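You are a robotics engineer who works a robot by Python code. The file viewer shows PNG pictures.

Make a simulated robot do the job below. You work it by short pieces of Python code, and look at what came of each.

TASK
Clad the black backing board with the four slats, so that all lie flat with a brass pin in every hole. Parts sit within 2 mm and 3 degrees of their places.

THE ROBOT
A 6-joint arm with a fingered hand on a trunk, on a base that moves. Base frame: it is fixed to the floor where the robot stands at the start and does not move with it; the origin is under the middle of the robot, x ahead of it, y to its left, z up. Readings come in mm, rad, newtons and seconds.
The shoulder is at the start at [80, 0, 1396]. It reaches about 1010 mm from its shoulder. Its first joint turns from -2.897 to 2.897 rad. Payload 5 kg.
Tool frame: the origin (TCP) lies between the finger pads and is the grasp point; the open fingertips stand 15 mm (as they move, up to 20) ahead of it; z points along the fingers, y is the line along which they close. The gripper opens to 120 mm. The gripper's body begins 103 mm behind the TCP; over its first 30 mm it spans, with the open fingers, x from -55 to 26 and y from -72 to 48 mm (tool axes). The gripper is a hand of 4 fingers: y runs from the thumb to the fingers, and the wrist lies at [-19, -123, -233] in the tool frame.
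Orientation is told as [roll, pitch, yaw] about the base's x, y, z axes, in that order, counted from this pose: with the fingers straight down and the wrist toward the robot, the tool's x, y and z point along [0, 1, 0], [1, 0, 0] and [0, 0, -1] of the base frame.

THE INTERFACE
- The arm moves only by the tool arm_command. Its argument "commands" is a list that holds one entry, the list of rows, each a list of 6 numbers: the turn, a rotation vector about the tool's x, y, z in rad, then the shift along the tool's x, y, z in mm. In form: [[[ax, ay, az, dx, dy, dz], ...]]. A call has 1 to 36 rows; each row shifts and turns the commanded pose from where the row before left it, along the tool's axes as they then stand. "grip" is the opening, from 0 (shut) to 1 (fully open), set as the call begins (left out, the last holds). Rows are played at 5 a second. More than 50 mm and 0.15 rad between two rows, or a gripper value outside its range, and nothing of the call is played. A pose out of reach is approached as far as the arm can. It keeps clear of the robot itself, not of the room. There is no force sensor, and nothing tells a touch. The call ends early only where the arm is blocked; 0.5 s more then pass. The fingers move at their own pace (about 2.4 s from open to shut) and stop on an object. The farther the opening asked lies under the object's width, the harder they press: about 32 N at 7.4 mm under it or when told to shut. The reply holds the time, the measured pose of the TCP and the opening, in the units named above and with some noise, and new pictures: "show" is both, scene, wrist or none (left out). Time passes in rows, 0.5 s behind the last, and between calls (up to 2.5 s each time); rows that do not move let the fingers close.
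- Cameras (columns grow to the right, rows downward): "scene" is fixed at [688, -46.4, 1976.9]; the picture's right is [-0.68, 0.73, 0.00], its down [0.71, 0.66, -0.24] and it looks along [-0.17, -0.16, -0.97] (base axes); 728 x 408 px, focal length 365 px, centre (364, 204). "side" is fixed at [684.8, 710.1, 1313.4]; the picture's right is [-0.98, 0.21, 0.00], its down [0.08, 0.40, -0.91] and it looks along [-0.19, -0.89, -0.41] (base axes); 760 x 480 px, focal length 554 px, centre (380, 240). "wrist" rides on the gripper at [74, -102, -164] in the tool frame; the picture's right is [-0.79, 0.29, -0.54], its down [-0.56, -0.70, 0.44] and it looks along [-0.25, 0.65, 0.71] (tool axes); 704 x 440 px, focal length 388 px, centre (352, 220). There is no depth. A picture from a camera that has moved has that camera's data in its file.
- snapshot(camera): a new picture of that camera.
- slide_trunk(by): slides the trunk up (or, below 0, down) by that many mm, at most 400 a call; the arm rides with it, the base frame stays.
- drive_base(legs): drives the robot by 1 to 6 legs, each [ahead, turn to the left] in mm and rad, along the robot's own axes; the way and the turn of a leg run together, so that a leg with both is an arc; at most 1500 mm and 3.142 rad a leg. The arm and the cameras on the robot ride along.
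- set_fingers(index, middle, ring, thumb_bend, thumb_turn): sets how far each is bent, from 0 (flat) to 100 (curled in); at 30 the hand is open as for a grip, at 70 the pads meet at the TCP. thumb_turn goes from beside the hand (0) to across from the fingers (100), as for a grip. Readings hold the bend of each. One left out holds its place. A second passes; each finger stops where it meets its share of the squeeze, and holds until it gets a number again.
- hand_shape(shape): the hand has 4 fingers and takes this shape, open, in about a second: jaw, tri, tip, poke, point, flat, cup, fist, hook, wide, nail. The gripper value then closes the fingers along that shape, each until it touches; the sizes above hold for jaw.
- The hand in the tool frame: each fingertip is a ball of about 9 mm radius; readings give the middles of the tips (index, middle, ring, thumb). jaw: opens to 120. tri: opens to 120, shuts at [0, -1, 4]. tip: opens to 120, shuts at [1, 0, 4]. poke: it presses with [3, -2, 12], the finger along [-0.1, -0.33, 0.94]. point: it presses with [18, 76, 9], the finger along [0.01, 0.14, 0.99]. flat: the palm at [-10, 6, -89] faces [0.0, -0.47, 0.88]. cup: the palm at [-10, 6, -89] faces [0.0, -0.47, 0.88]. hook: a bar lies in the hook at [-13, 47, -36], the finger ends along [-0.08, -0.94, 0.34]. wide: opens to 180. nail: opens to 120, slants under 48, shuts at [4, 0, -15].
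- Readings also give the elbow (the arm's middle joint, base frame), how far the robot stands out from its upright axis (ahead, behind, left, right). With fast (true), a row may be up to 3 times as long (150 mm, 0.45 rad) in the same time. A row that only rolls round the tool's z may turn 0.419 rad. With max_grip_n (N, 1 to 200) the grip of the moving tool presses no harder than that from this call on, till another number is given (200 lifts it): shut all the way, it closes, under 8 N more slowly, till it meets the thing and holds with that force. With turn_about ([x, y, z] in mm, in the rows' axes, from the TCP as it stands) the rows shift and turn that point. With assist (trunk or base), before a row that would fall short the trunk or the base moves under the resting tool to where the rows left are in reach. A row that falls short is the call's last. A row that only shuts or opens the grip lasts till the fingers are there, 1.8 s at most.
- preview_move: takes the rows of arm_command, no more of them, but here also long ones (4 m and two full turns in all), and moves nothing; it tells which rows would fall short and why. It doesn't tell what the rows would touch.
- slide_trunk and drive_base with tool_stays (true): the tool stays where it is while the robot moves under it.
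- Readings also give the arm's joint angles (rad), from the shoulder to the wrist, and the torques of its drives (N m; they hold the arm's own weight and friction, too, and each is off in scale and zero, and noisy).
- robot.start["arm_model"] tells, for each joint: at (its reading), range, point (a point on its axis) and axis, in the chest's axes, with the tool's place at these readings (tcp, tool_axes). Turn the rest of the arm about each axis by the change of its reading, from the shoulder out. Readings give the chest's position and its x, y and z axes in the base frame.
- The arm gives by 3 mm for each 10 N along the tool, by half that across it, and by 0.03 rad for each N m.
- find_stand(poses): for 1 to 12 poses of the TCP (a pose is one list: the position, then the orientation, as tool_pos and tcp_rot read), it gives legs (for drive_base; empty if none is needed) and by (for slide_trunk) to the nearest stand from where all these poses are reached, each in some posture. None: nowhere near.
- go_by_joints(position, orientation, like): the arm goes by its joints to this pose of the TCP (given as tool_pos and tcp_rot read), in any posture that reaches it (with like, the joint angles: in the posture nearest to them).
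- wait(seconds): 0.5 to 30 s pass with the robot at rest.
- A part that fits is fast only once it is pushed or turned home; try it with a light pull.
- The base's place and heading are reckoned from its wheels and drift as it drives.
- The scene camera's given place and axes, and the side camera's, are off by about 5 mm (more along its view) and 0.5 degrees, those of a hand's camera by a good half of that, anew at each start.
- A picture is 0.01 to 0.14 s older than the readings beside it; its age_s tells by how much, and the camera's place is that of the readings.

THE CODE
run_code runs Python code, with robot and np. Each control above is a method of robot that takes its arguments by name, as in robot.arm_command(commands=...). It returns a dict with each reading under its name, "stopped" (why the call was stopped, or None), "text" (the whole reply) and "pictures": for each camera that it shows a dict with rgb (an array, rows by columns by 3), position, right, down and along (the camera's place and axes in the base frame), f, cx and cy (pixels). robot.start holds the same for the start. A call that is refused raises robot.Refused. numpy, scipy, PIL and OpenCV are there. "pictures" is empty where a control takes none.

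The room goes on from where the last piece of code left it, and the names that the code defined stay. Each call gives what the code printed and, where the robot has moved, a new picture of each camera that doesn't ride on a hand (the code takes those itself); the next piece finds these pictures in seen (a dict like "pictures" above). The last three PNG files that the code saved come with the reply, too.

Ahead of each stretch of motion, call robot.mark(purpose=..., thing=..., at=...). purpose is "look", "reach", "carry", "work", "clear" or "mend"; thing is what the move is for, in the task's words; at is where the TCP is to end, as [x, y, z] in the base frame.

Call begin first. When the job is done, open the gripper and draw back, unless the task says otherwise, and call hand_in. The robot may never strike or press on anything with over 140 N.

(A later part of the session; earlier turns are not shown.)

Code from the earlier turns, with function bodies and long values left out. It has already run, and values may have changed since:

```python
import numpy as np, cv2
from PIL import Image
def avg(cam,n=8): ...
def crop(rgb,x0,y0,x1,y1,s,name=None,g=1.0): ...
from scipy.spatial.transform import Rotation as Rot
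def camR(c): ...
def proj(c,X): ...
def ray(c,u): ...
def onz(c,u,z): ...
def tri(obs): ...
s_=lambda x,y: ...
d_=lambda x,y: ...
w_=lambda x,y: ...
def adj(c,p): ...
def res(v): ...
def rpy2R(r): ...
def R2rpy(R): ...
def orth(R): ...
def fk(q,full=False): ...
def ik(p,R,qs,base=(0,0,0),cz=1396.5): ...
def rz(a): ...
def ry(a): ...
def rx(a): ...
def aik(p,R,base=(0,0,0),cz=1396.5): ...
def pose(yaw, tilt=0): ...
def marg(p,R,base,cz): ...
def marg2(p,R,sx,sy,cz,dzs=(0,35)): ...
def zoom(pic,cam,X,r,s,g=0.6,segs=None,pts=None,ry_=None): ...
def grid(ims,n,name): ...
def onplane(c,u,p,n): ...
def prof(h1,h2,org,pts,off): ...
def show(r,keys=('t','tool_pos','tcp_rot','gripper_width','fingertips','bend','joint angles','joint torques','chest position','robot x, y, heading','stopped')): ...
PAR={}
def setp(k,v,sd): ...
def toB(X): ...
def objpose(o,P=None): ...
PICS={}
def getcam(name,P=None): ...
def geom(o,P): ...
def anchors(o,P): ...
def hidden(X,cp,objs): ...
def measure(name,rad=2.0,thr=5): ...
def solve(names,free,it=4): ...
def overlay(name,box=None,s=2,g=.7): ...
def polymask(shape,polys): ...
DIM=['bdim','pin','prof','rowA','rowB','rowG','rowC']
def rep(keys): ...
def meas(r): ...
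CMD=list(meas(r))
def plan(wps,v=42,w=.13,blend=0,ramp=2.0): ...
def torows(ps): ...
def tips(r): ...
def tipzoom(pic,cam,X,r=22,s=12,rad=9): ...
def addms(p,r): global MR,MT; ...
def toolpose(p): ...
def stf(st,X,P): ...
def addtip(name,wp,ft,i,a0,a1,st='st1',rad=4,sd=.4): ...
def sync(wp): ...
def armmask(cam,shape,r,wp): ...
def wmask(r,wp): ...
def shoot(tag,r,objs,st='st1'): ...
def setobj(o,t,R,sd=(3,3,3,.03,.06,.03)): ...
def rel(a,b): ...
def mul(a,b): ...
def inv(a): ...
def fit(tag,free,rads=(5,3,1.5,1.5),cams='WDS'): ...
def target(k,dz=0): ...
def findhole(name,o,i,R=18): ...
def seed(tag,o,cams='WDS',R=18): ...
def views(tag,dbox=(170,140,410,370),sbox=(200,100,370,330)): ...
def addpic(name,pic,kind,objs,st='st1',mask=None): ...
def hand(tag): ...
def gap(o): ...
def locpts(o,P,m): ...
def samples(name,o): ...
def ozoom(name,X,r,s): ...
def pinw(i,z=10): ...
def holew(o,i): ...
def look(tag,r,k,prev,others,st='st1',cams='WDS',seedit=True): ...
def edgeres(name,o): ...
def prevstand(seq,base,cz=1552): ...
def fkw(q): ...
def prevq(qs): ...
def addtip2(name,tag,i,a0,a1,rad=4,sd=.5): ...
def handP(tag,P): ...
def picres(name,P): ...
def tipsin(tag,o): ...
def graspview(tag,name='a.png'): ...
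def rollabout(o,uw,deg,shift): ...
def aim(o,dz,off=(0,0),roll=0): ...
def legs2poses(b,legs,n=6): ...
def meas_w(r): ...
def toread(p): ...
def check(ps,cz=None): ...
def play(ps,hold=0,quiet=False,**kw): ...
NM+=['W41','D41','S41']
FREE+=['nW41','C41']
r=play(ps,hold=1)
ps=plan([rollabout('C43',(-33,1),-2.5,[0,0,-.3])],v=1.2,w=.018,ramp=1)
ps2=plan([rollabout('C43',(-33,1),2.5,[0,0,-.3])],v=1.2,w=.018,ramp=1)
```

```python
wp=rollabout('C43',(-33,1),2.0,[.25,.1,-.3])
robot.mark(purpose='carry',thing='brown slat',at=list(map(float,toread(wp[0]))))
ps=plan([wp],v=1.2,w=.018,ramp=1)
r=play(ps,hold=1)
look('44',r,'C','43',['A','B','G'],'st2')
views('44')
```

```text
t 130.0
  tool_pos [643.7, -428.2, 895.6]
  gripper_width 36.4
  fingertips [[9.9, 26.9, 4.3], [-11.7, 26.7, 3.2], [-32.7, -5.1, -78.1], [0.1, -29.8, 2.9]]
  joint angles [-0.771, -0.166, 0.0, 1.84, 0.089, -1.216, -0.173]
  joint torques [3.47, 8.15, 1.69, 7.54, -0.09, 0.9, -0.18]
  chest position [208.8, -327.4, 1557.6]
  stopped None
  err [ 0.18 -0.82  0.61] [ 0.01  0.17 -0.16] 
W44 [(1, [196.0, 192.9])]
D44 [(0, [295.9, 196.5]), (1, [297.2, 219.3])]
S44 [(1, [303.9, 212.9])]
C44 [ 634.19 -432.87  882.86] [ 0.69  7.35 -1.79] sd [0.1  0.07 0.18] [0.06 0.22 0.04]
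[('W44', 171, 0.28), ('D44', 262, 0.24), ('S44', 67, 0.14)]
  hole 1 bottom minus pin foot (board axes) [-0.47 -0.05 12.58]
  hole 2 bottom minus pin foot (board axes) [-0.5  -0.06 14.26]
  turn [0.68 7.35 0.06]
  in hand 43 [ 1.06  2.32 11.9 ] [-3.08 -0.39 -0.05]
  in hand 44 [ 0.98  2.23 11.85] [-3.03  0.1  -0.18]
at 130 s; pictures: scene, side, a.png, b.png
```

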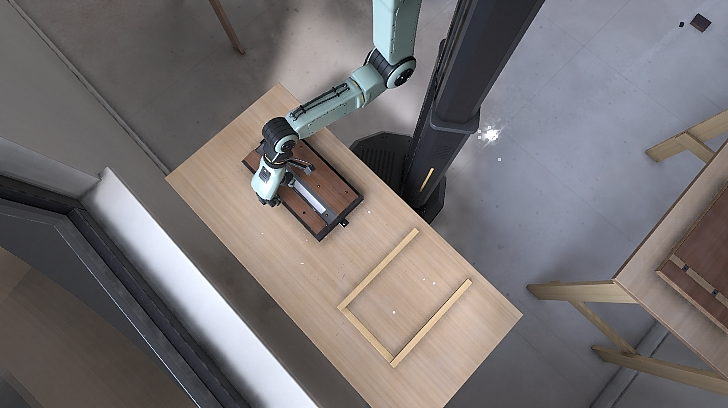

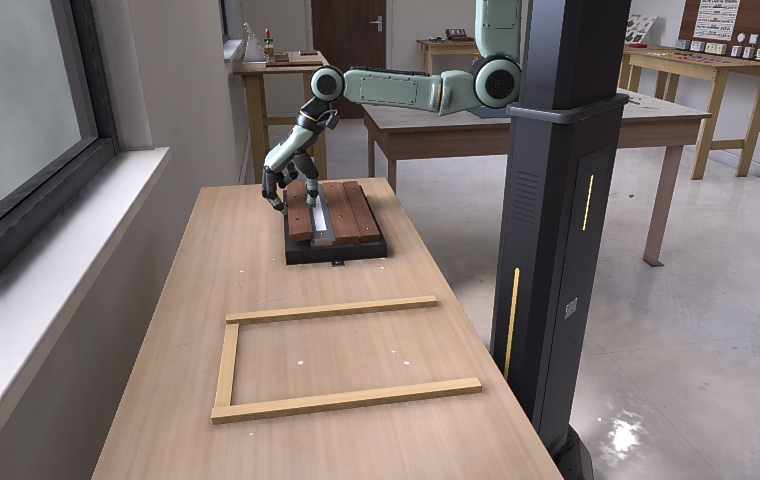

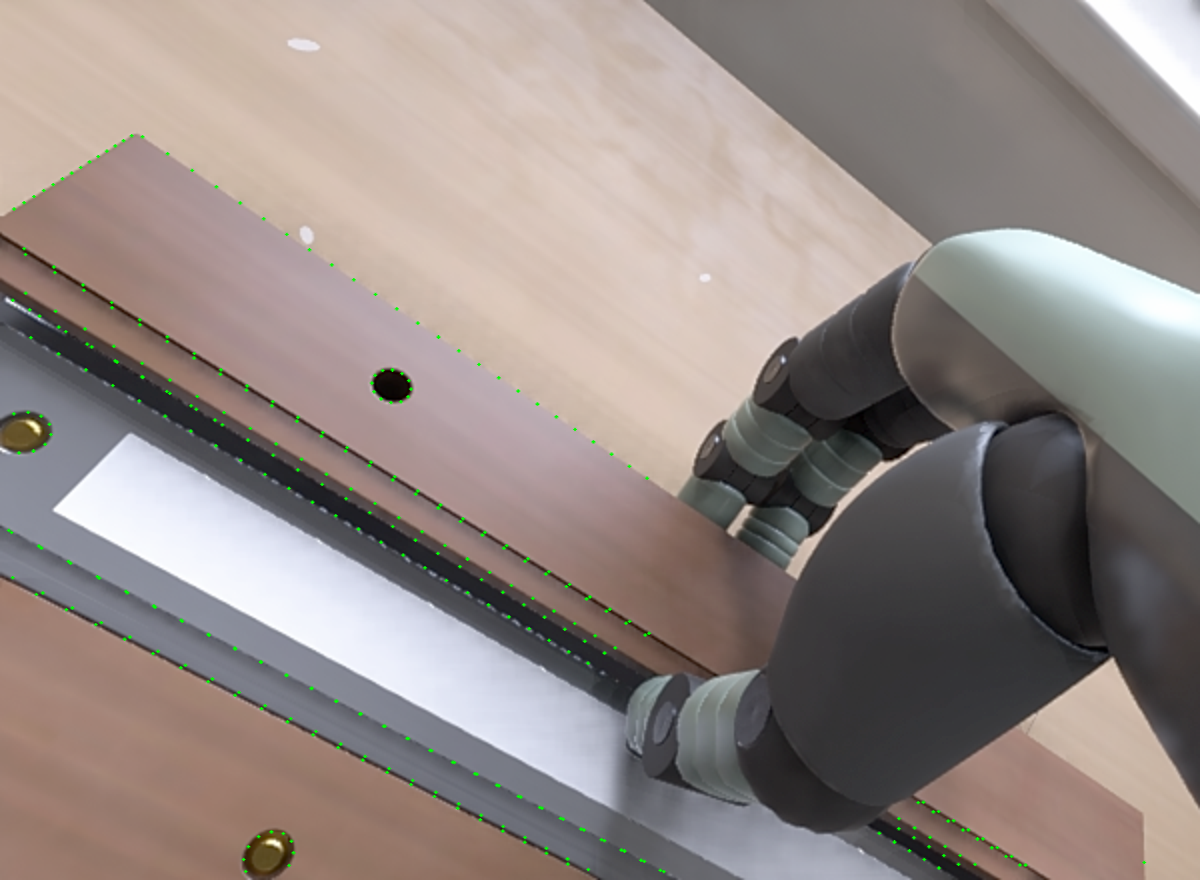

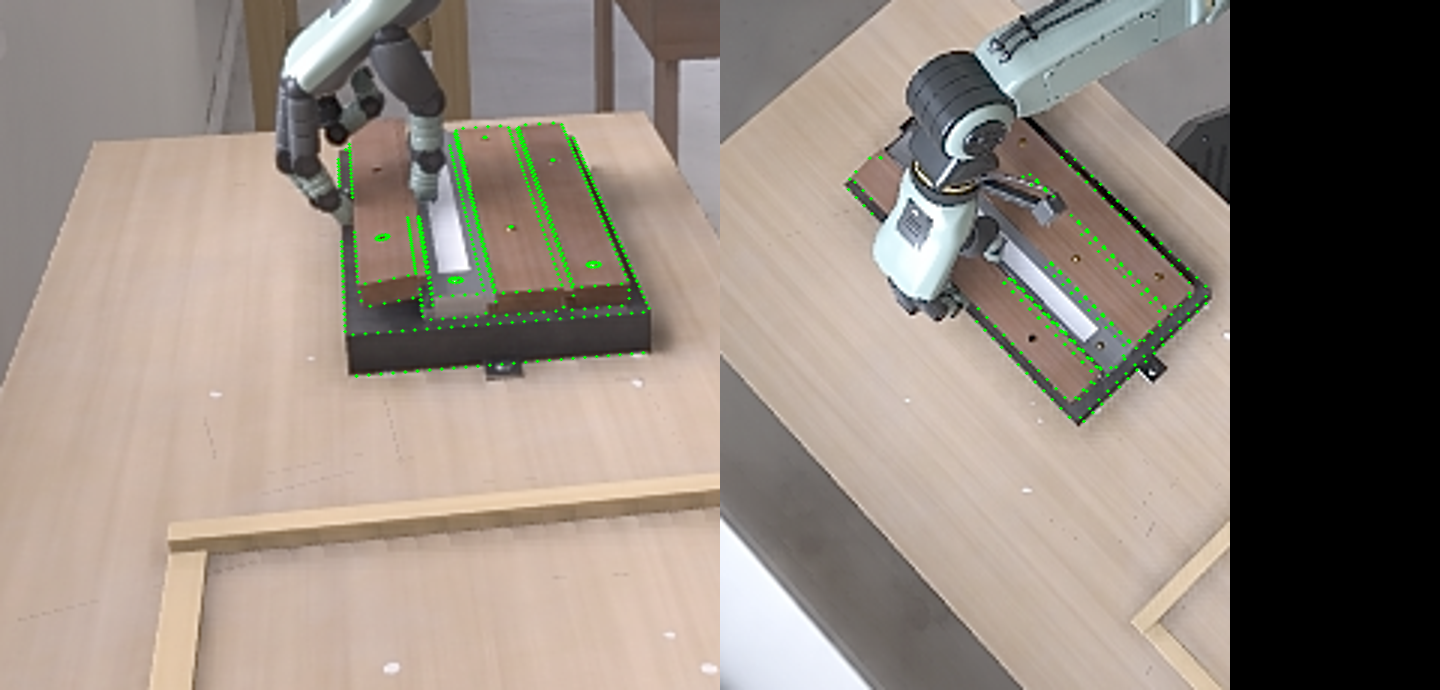

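```python
robot.mark(purpose='work',thing='brown slat',at=list(map(float,toread(CMD[0]))))
r=play([],hold=3,grip=52/120)
shoot('45',r,['board','A','B','G','C'],'st2'); setobj('C',*target('C',.5)); fit('45',['C'],(3,2,1.5,1.5)); gap('C')
views('45')
```

```text
t 131.8
  tool_pos [643.9, -427.3, 893.1]
  gripper_width 52.2
  fingertips [[11.1, 35.7, 4.9], [-10.7, 35.1, 5.4], [-33.1, -7.5, -66.1], [-0.7, -39.2, 4.2]]
  joint angles [-0.771, -0.166, 0.0, 1.834, 0.089, -1.213, -0.173]
  joint torques [3.16, 7.65, 1.58, 8.09, -0.14, 0.56, -0.15]
  chest position [209.7, -328.6, 1557.6]
  stopped None
  err [ 0.4   0.07 -1.89] [-0.1   0.18 -0.14] 
C [ 634.24 -432.88  869.88] [ 0.14  0.21 -1.86] sd [0.12 0.07 0.17] [0.06 0.33 0.06]
[('W45', 146, 0.18), ('D45', 300, 0.24), ('S45', 64, 0.17)]
  hole 1 bottom minus pin foot (board axes) [-0.4  -0.07  0.04]
  hole 2 bottom minus pin foot (board axes) [-0.49 -0.07  0.37]
  turn [0.14 0.21 0.04]
at 132 s; pictures: scene, side, a.png, b.png
```

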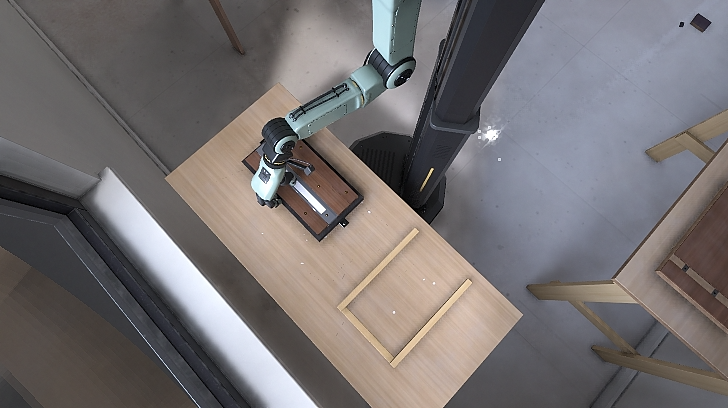

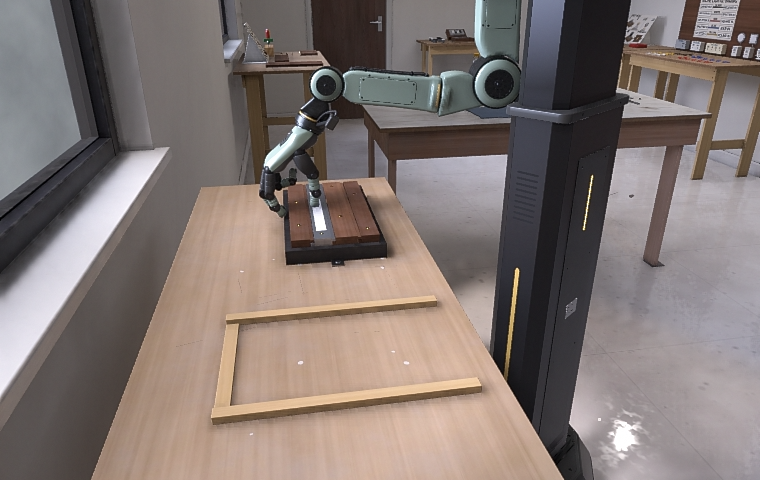

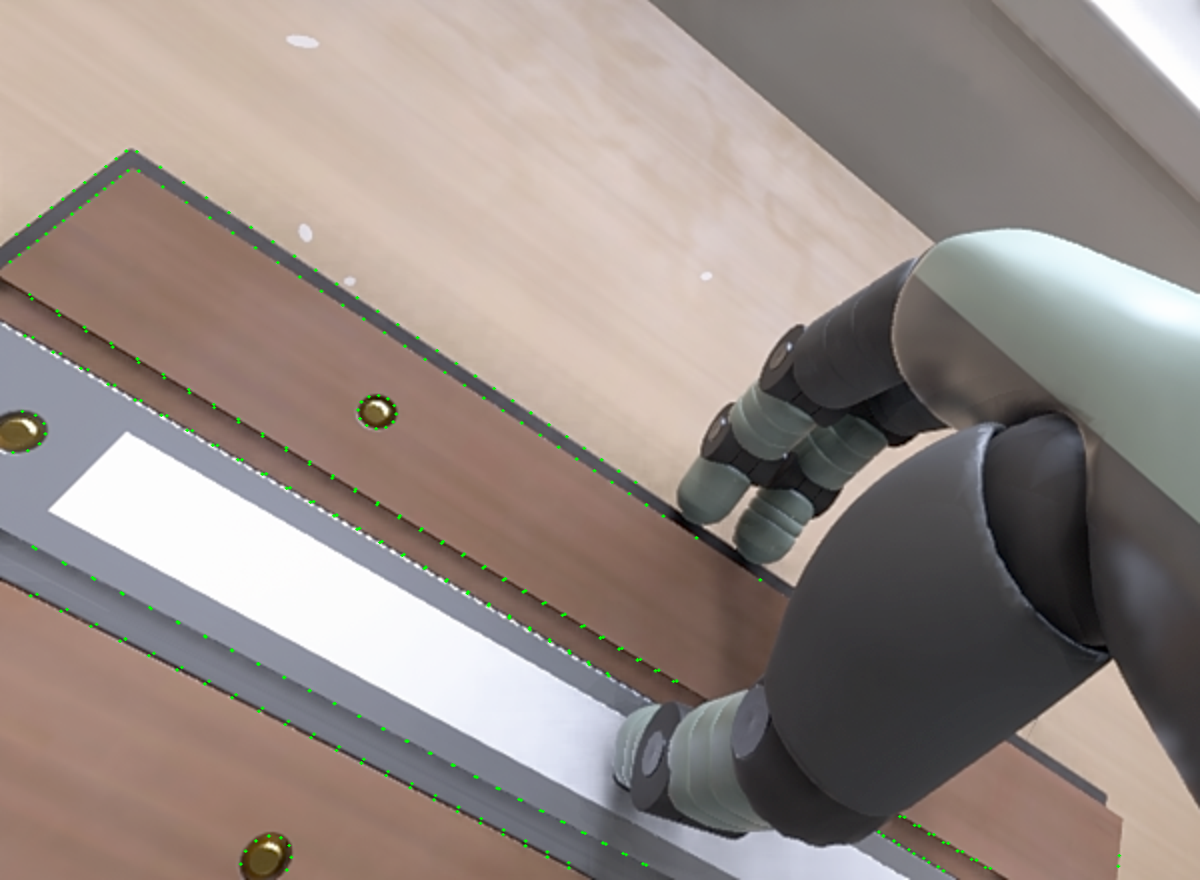

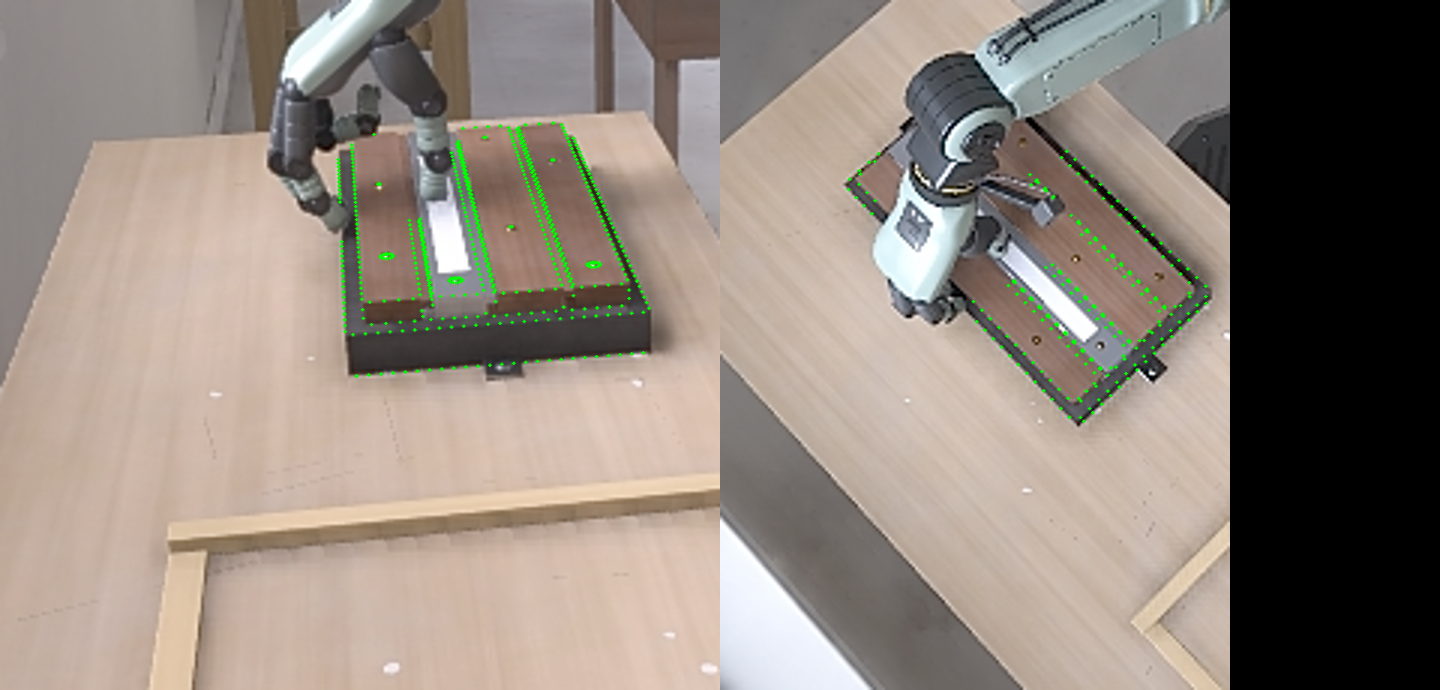

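```python
p0,R0=CMD[0].copy(),CMD[1].copy()
end=p0+[15,0,150]
ps=plan([(p0+[0,0,45],R0),(end,R0)],v=30,w=.13,blend=.4,ramp=1.5)
print(len(ps),[np.round(p[0],0) for p in ps])
pv=robot.preview_move(commands=[torows(ps)])
print(pv['text'])
```

```text
7 [array([ 635., -433.,  904.]), array([ 635., -433.,  931.]), array([ 637., -433.,  957.]), array([ 641., -433.,  983.]), array([ 644., -433., 1010.]), array([ 648., -433., 1036.]), array([ 650., -433., 1045.])]
every row is in reach
fingertips at the last pose, as now bent (base frame): [[692.0, -416.0, 1031.0], [692.0, -438.0, 1031.0], [662.0, -460.0, 1108.0], [621.0, -426.0, 1045.0]]
at 132 s; pictures: scene, side
```

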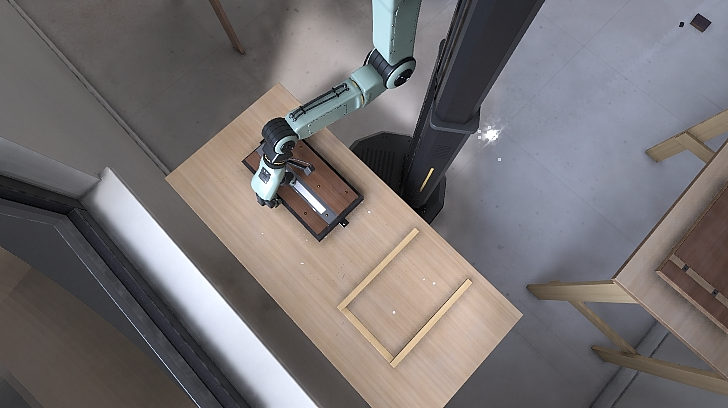

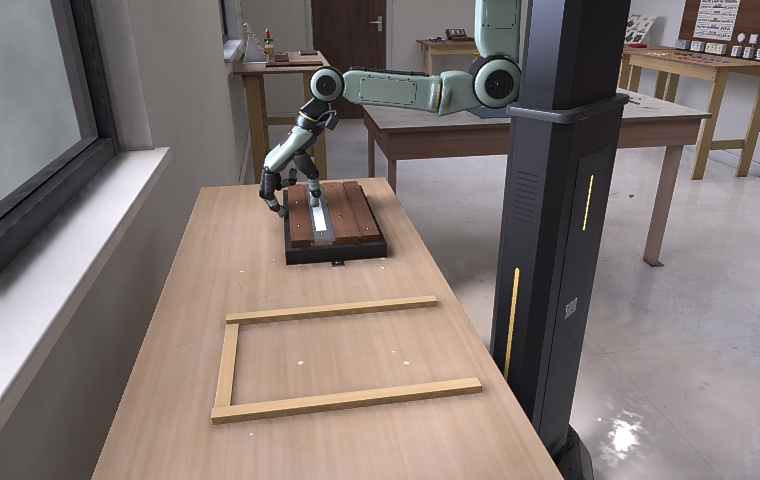

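```python
robot.mark(purpose='clear',thing='brown slat',at=list(map(float,toread(end))))
r=play(ps,hold=0,grip=1.0)
shoot('46',r,['board','A','B','G','C'],'st2')
for k in 'ABGC':
    fit('46',[k],(3,2,1.5,1.5)); gap(k)
Image.fromarray(PICS['W46']['pic']['rgb'].astype(np.uint8)).resize((1408,880),Image.LANCZOS).save('a.png')
D=Image.fromarray(PICS['D46']['pic']['rgb'].astype(np.uint8)).crop((270,165,400,275)).resize((910,770),Image.LANCZOS);D.save('b.png')
S=Image.fromarray(PICS['S46']['pic']['rgb'].astype(np.uint8)).crop((230,120,375,250)).resize((870,780),Image.LANCZOS);S.save('c.png')
```

```text
t 133.6
  tool_pos [658.2, -427.7, 1041.8]
  gripper_width 114.0
  fingertips [[10.8, 66.9, 5.2], [-11.2, 69.1, 4.4], [-33.1, -7.5, -66.1], [-0.5, -69.3, 3.0]]
  joint angles [-0.777, -0.054, 0.0, 2.171, 0.08, -1.656, -0.129]
  joint torques [3.09, 11.24, 1.92, 8.08, -0.08, 0.81, -0.09]
  chest position [209.8, -328.6, 1557.5]
  stopped None
  err [-0.31 -0.62 -3.19] [ 0.8  10.07 -1.96] 
A [ 498.15 -428.51  869.92] [-0.08  0.32 -1.91] sd [0.47 1.8  0.73] [0.1  0.9  0.15]
[('W46', 171, 0.19), ('D46', 324, 0.22), ('S46', 81, 0.13)]
  hole 1 bottom minus pin foot (board axes) [-1.   -0.2   0.28]
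  hole 2 bottom minus pin foot (board axes) [-0.94 -0.2  -0.02]
  turn [-0.08  0.32 -0.02]
B [ 546.01 -429.72  870.17] [-0.02  0.45 -1.95] sd [0.32 0.11 0.25] [0.08 0.79 0.13]
[('W46', 172, 0.15), ('D46', 327, 0.21), ('S46', 81, 0.13)]
  hole 1 bottom minus pin foot (board axes) [-0.26  0.17  0.49]
  hole 2 bottom minus pin foot (board axes) [-0.06  0.17  0.41]
  turn [-0.02  0.45 -0.06]
G [ 591.64 -431.85  870.15] [ 0.02 -0.37 -1.89] sd [0.6  0.09 0.25] [0.09 0.92 0.23]
[('W46', 171, 0.15), ('D46', 326, 0.21), ('S46', 81, 0.13)]
  hole 1 bottom minus pin foot (board axes) [-0.41 -0.44  0.37]
  hole 2 bottom minus pin foot (board axes) [-0.47 -0.44  0.46]
  turn [ 0.02 -0.37  0.01]
C [ 634.02 -432.86  870.07] [ 0.01  0.65 -1.92] sd [0.18 0.07 0.18] [0.07 0.67 0.05]
[('W46', 173, 0.14), ('D46', 323, 0.21), ('S46', 81, 0.14)]
  hole 1 bottom minus pin foot (board axes) [-0.67 -0.05  0.33]
  hole 2 bottom minus pin foot (board axes) [-0.62 -0.05  0.35]
  turn [ 0.01  0.65 -0.02]
at 135 s; pictures: scene, side, a.png, b.png, c.png
```

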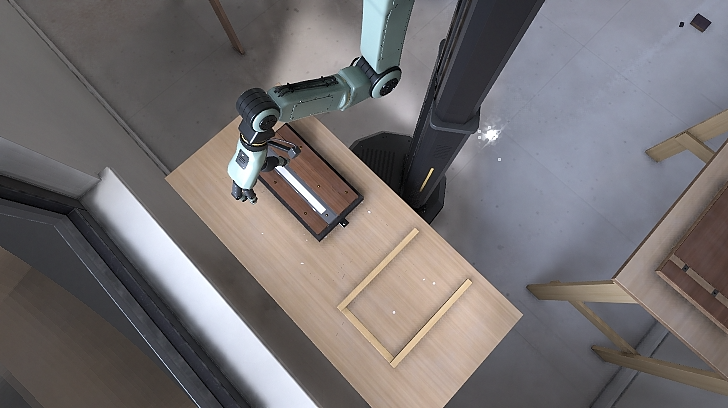

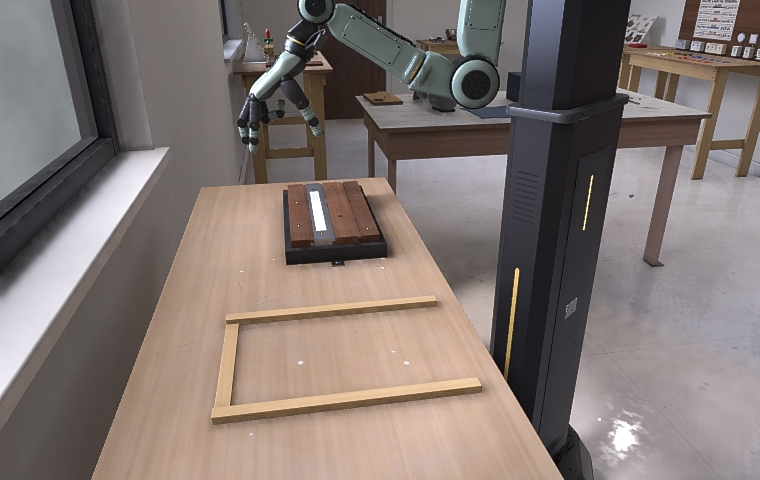

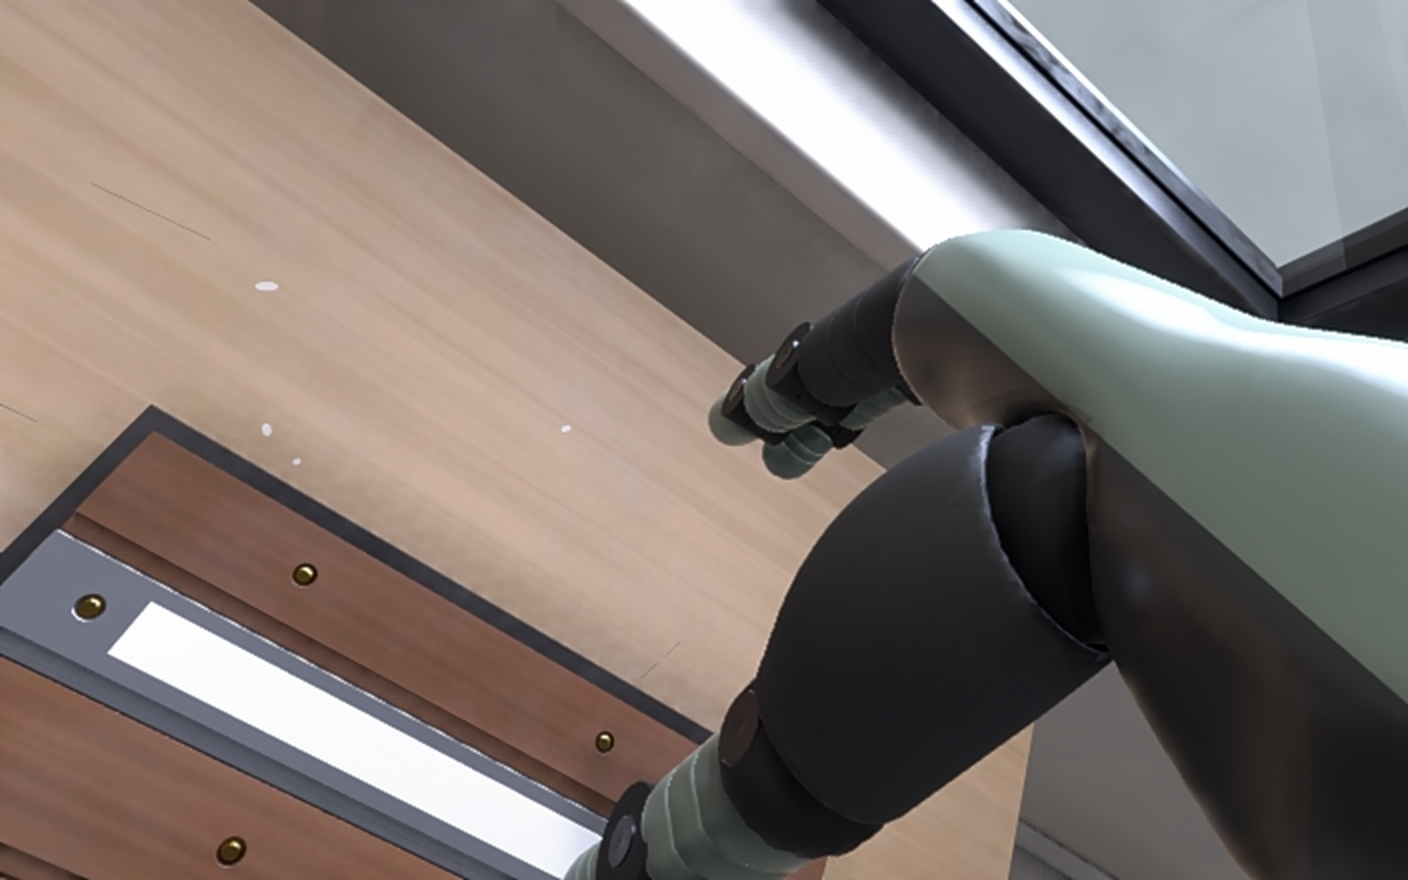

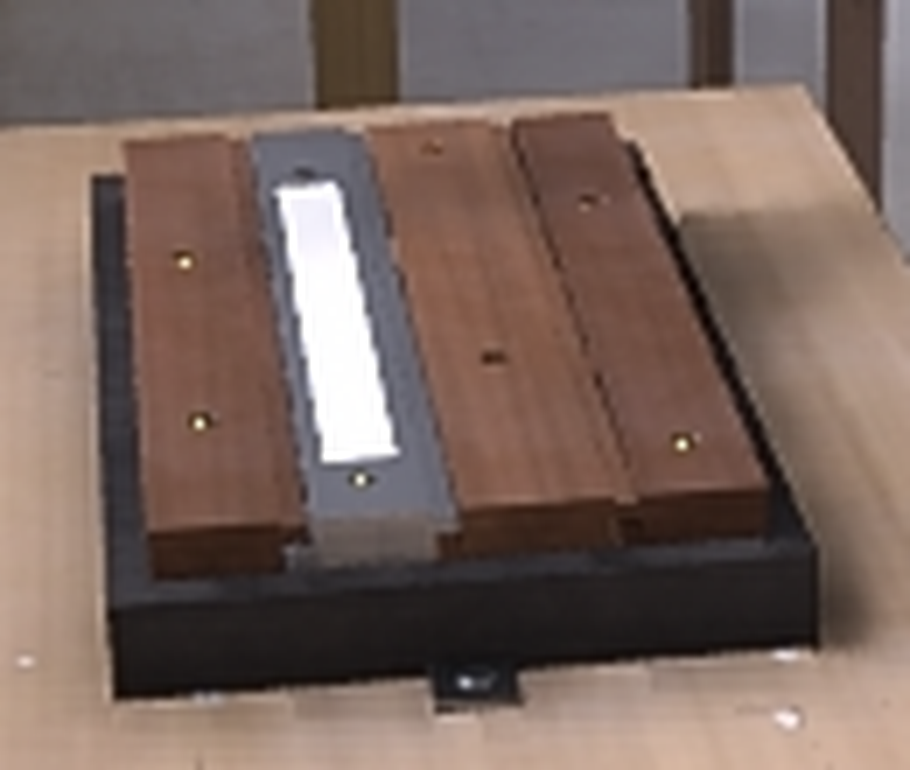

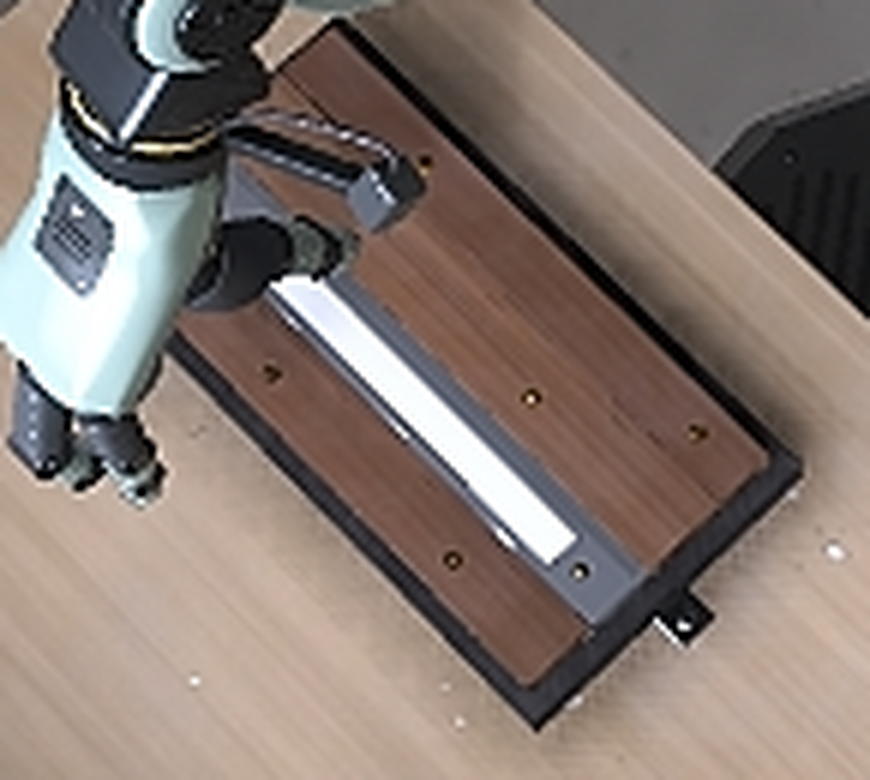

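```python
print(r['text'][:900])
W=robot.snapshot(camera='wrist');print({k:v for k,v in W.items() if k in('tool_pos','tcp_rot','gripper_width','t')})
print(CMD[1]);print(meas_w(r)[1])
print([k for k in PICS if k[0] in 'SW'])
```

```text
t: 133.6
tool_pos: [658.2, -427.7, 1041.8]
tcp_rot: [0.011, 0.176, -0.013]
gripper_width: 114.0
shape: tri
bend: [31.0, 30.0, 95.0, 34.0, 97.0]
fingertips: [[10.8, 66.9, 5.2], [-11.2, 69.1, 4.4], [-33.1, -7.5, -66.1], [-0.5, -69.3, 3.0]]
joint angles: [-0.777, -0.054, 0.0, 2.171, 0.08, -1.656, -0.129]
joint torques: [3.09, 11.24, 1.92, 8.08, -0.08, 0.81, -0.09]
elbow: [274.4, -394.0, 1150.4]
joints allow a turn about the tool's z of: [1.047, -1.047]
trunk travel left (down, up): [-837.0, 3.0]
robot x, y, heading: [209.4, -326.1, -0.95]
stands out: [424.0, 296.0, 386.0, 338.0]
chest position: [209.8, -328.6, 1557.5]
chest axes: [[0.581, -0.8139, 0.0], [0.8139, 0.581, -0.0001], [0.0001, 0.0, 1.0]]
{}
[[ 0.04  0.98 -0.18]
 [ 1.   -0.03  0.02]
 [ 0.01 -0.18 -0.98]]
[[ 0.07  0.94 -0.34]
 [ 1.   -0.06  0.04]
 [ 0.01 -0.35 -0.94]]
['S0', 'W0', 'W1', 'W2', 'W4', 'S4', 'W5', 'S5', 'W6', 'S6', 'W7', 'S7', 'W8', 'S8', 'W9', 'S9', 'W10', 'S10', 'W11', 'S11', 'W12', 'S12', 'W13', 'S13', 'W14', 'S14', 'W15', 'S15', 'W16', 'S16', 'W17', 'S17', 'W18', 'S18', 'W19', 'S19', 'W20', 'S20', 'W21', 'S21', 'W22', 'S22', 'W23', 'S23', 'W24', 'S24', 'W25', 'S25', 'W26', 'S26', 'W27', 'S27', 'W28', 'S28', 'W29', 'S29', 'W30', 'S30', 'W31', 'S31', 'W32', 'S32', 'W33', 'S33', 'W34', 'S34', 'W35', 'S35', 'W36', 'S36', 'W37', 'S37', 'W38', 'S38', 'W39', 'S39', 'W40', 'S40', 'W41', 'S41', 'W42', 'S42', 'W43', 'S43', 'W44', 'S44', 'W45', 'S45', 'W46', 'S46']
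at 137 s; pictures: none, as the robot has not moved
```

```python
R0=np.array([[0,1,0],[1,0,0],[0,0,-1.]])
p,R=meas_w(r);print(p-CMD[0],np.degrees(Rot.from_matrix(R@CMD[1].T).as_rotvec()))
shoot('47',r,['board','A','B','G','C'],'st2')
for k in 'ABGC':
    fit('47',[k],(3,2,1.5,1.5)); gap(k)
ims=[]
for tag,cam in (('D47','D0'),('S47','S0')):
    for k in 'ABGC':
        t,R=objpose(k)
        for j in (1,2):
            X=t+R@[0,PAR['row'+k][j],16]
            ims.append(zoom(PICS[tag]['pic'],getcam(cam),X,6,14,.7))
grid(ims,8,'a.png')
Image.fromarray(overlay('D47',(270,165,400,275),7)).save('b.png')
```

```text
[-0.31 -0.62 -3.19] [ 0.06 -0.06  0.  ]
A [ 498.15 -428.5   869.92] [-0.08  0.33 -1.91] sd [0.47 1.8  0.73] [0.1  0.9  0.15]
[('W47', 172, 0.15), ('D47', 320, 0.2), ('S47', 81, 0.13)]
  hole 1 bottom minus pin foot (board axes) [-1.01 -0.2   0.28]
  hole 2 bottom minus pin foot (board axes) [-0.95 -0.2  -0.01]
  turn [-0.08  0.33 -0.02]
B [ 545.94 -429.73  870.18] [-0.03  0.39 -1.97] sd [0.32 0.11 0.25] [0.08 0.79 0.13]
[('W47', 172, 0.14), ('D47', 319, 0.19), ('S47', 81, 0.13)]
  hole 1 bottom minus pin foot (board axes) [-0.36  0.16  0.5 ]
  hole 2 bottom minus pin foot (board axes) [-0.12  0.16  0.41]
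  turn [-0.02  0.39 -0.07]
G [ 591.6  -431.82  870.15] [ 0.02 -0.32 -1.89] sd [0.6  0.09 0.25] [0.09 0.92 0.23]
[('W47', 172, 0.14), ('D47', 321, 0.2), ('S47', 81, 0.13)]
  hole 1 bottom minus pin foot (board axes) [-0.47 -0.42  0.38]
  hole 2 bottom minus pin foot (board axes) [-0.5  -0.42  0.46]
  turn [ 0.02 -0.32  0.01]
C [ 633.97 -432.87  870.12] [-0.01  0.73 -1.92] sd [0.18 0.07 0.18] [0.07 0.67 0.05]
[('W47', 173, 0.13), ('D47', 319, 0.19), ('S47', 81, 0.13)]
  hole 1 bottom minus pin foot (board axes) [-0.72 -0.06  0.39]
  hole 2 bottom minus pin foot (board axes) [-0.67 -0.06  0.37]
  turn [-0.01  0.73 -0.02]
at 140 s; pictures: a.png, b.png
```

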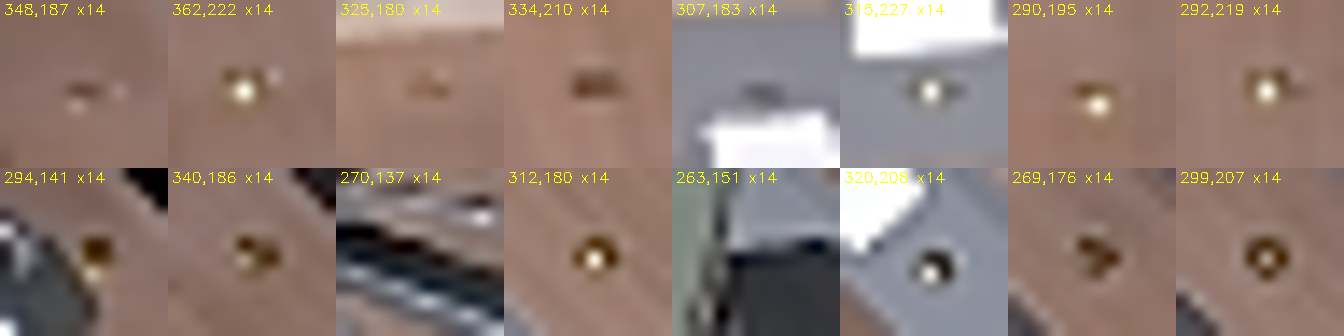

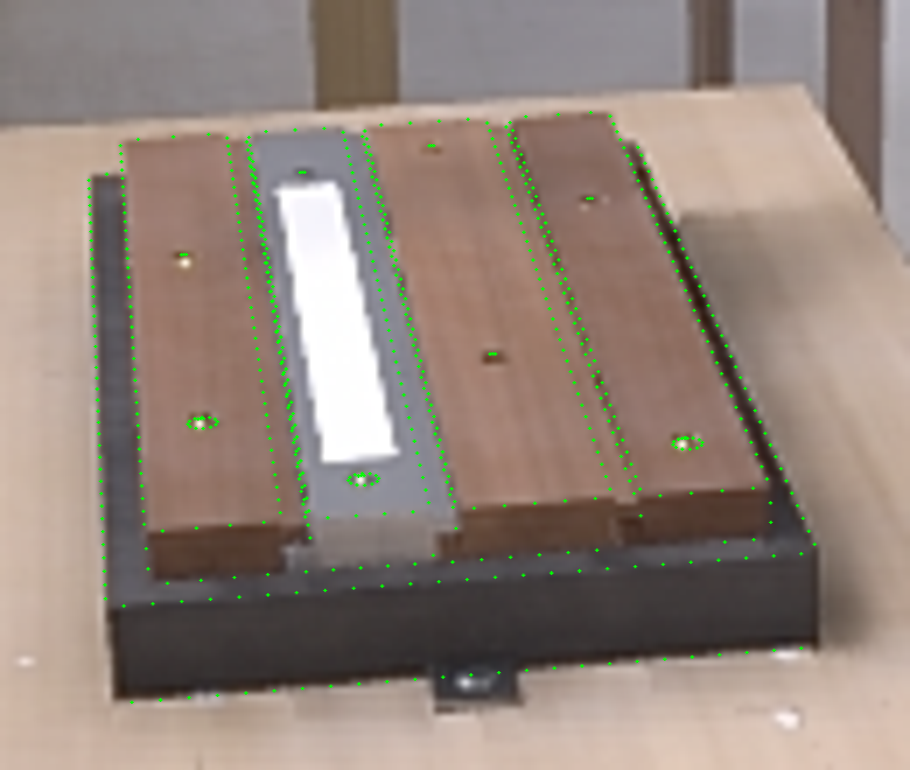

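Request:
hand_in()

```text
Handed in.
```

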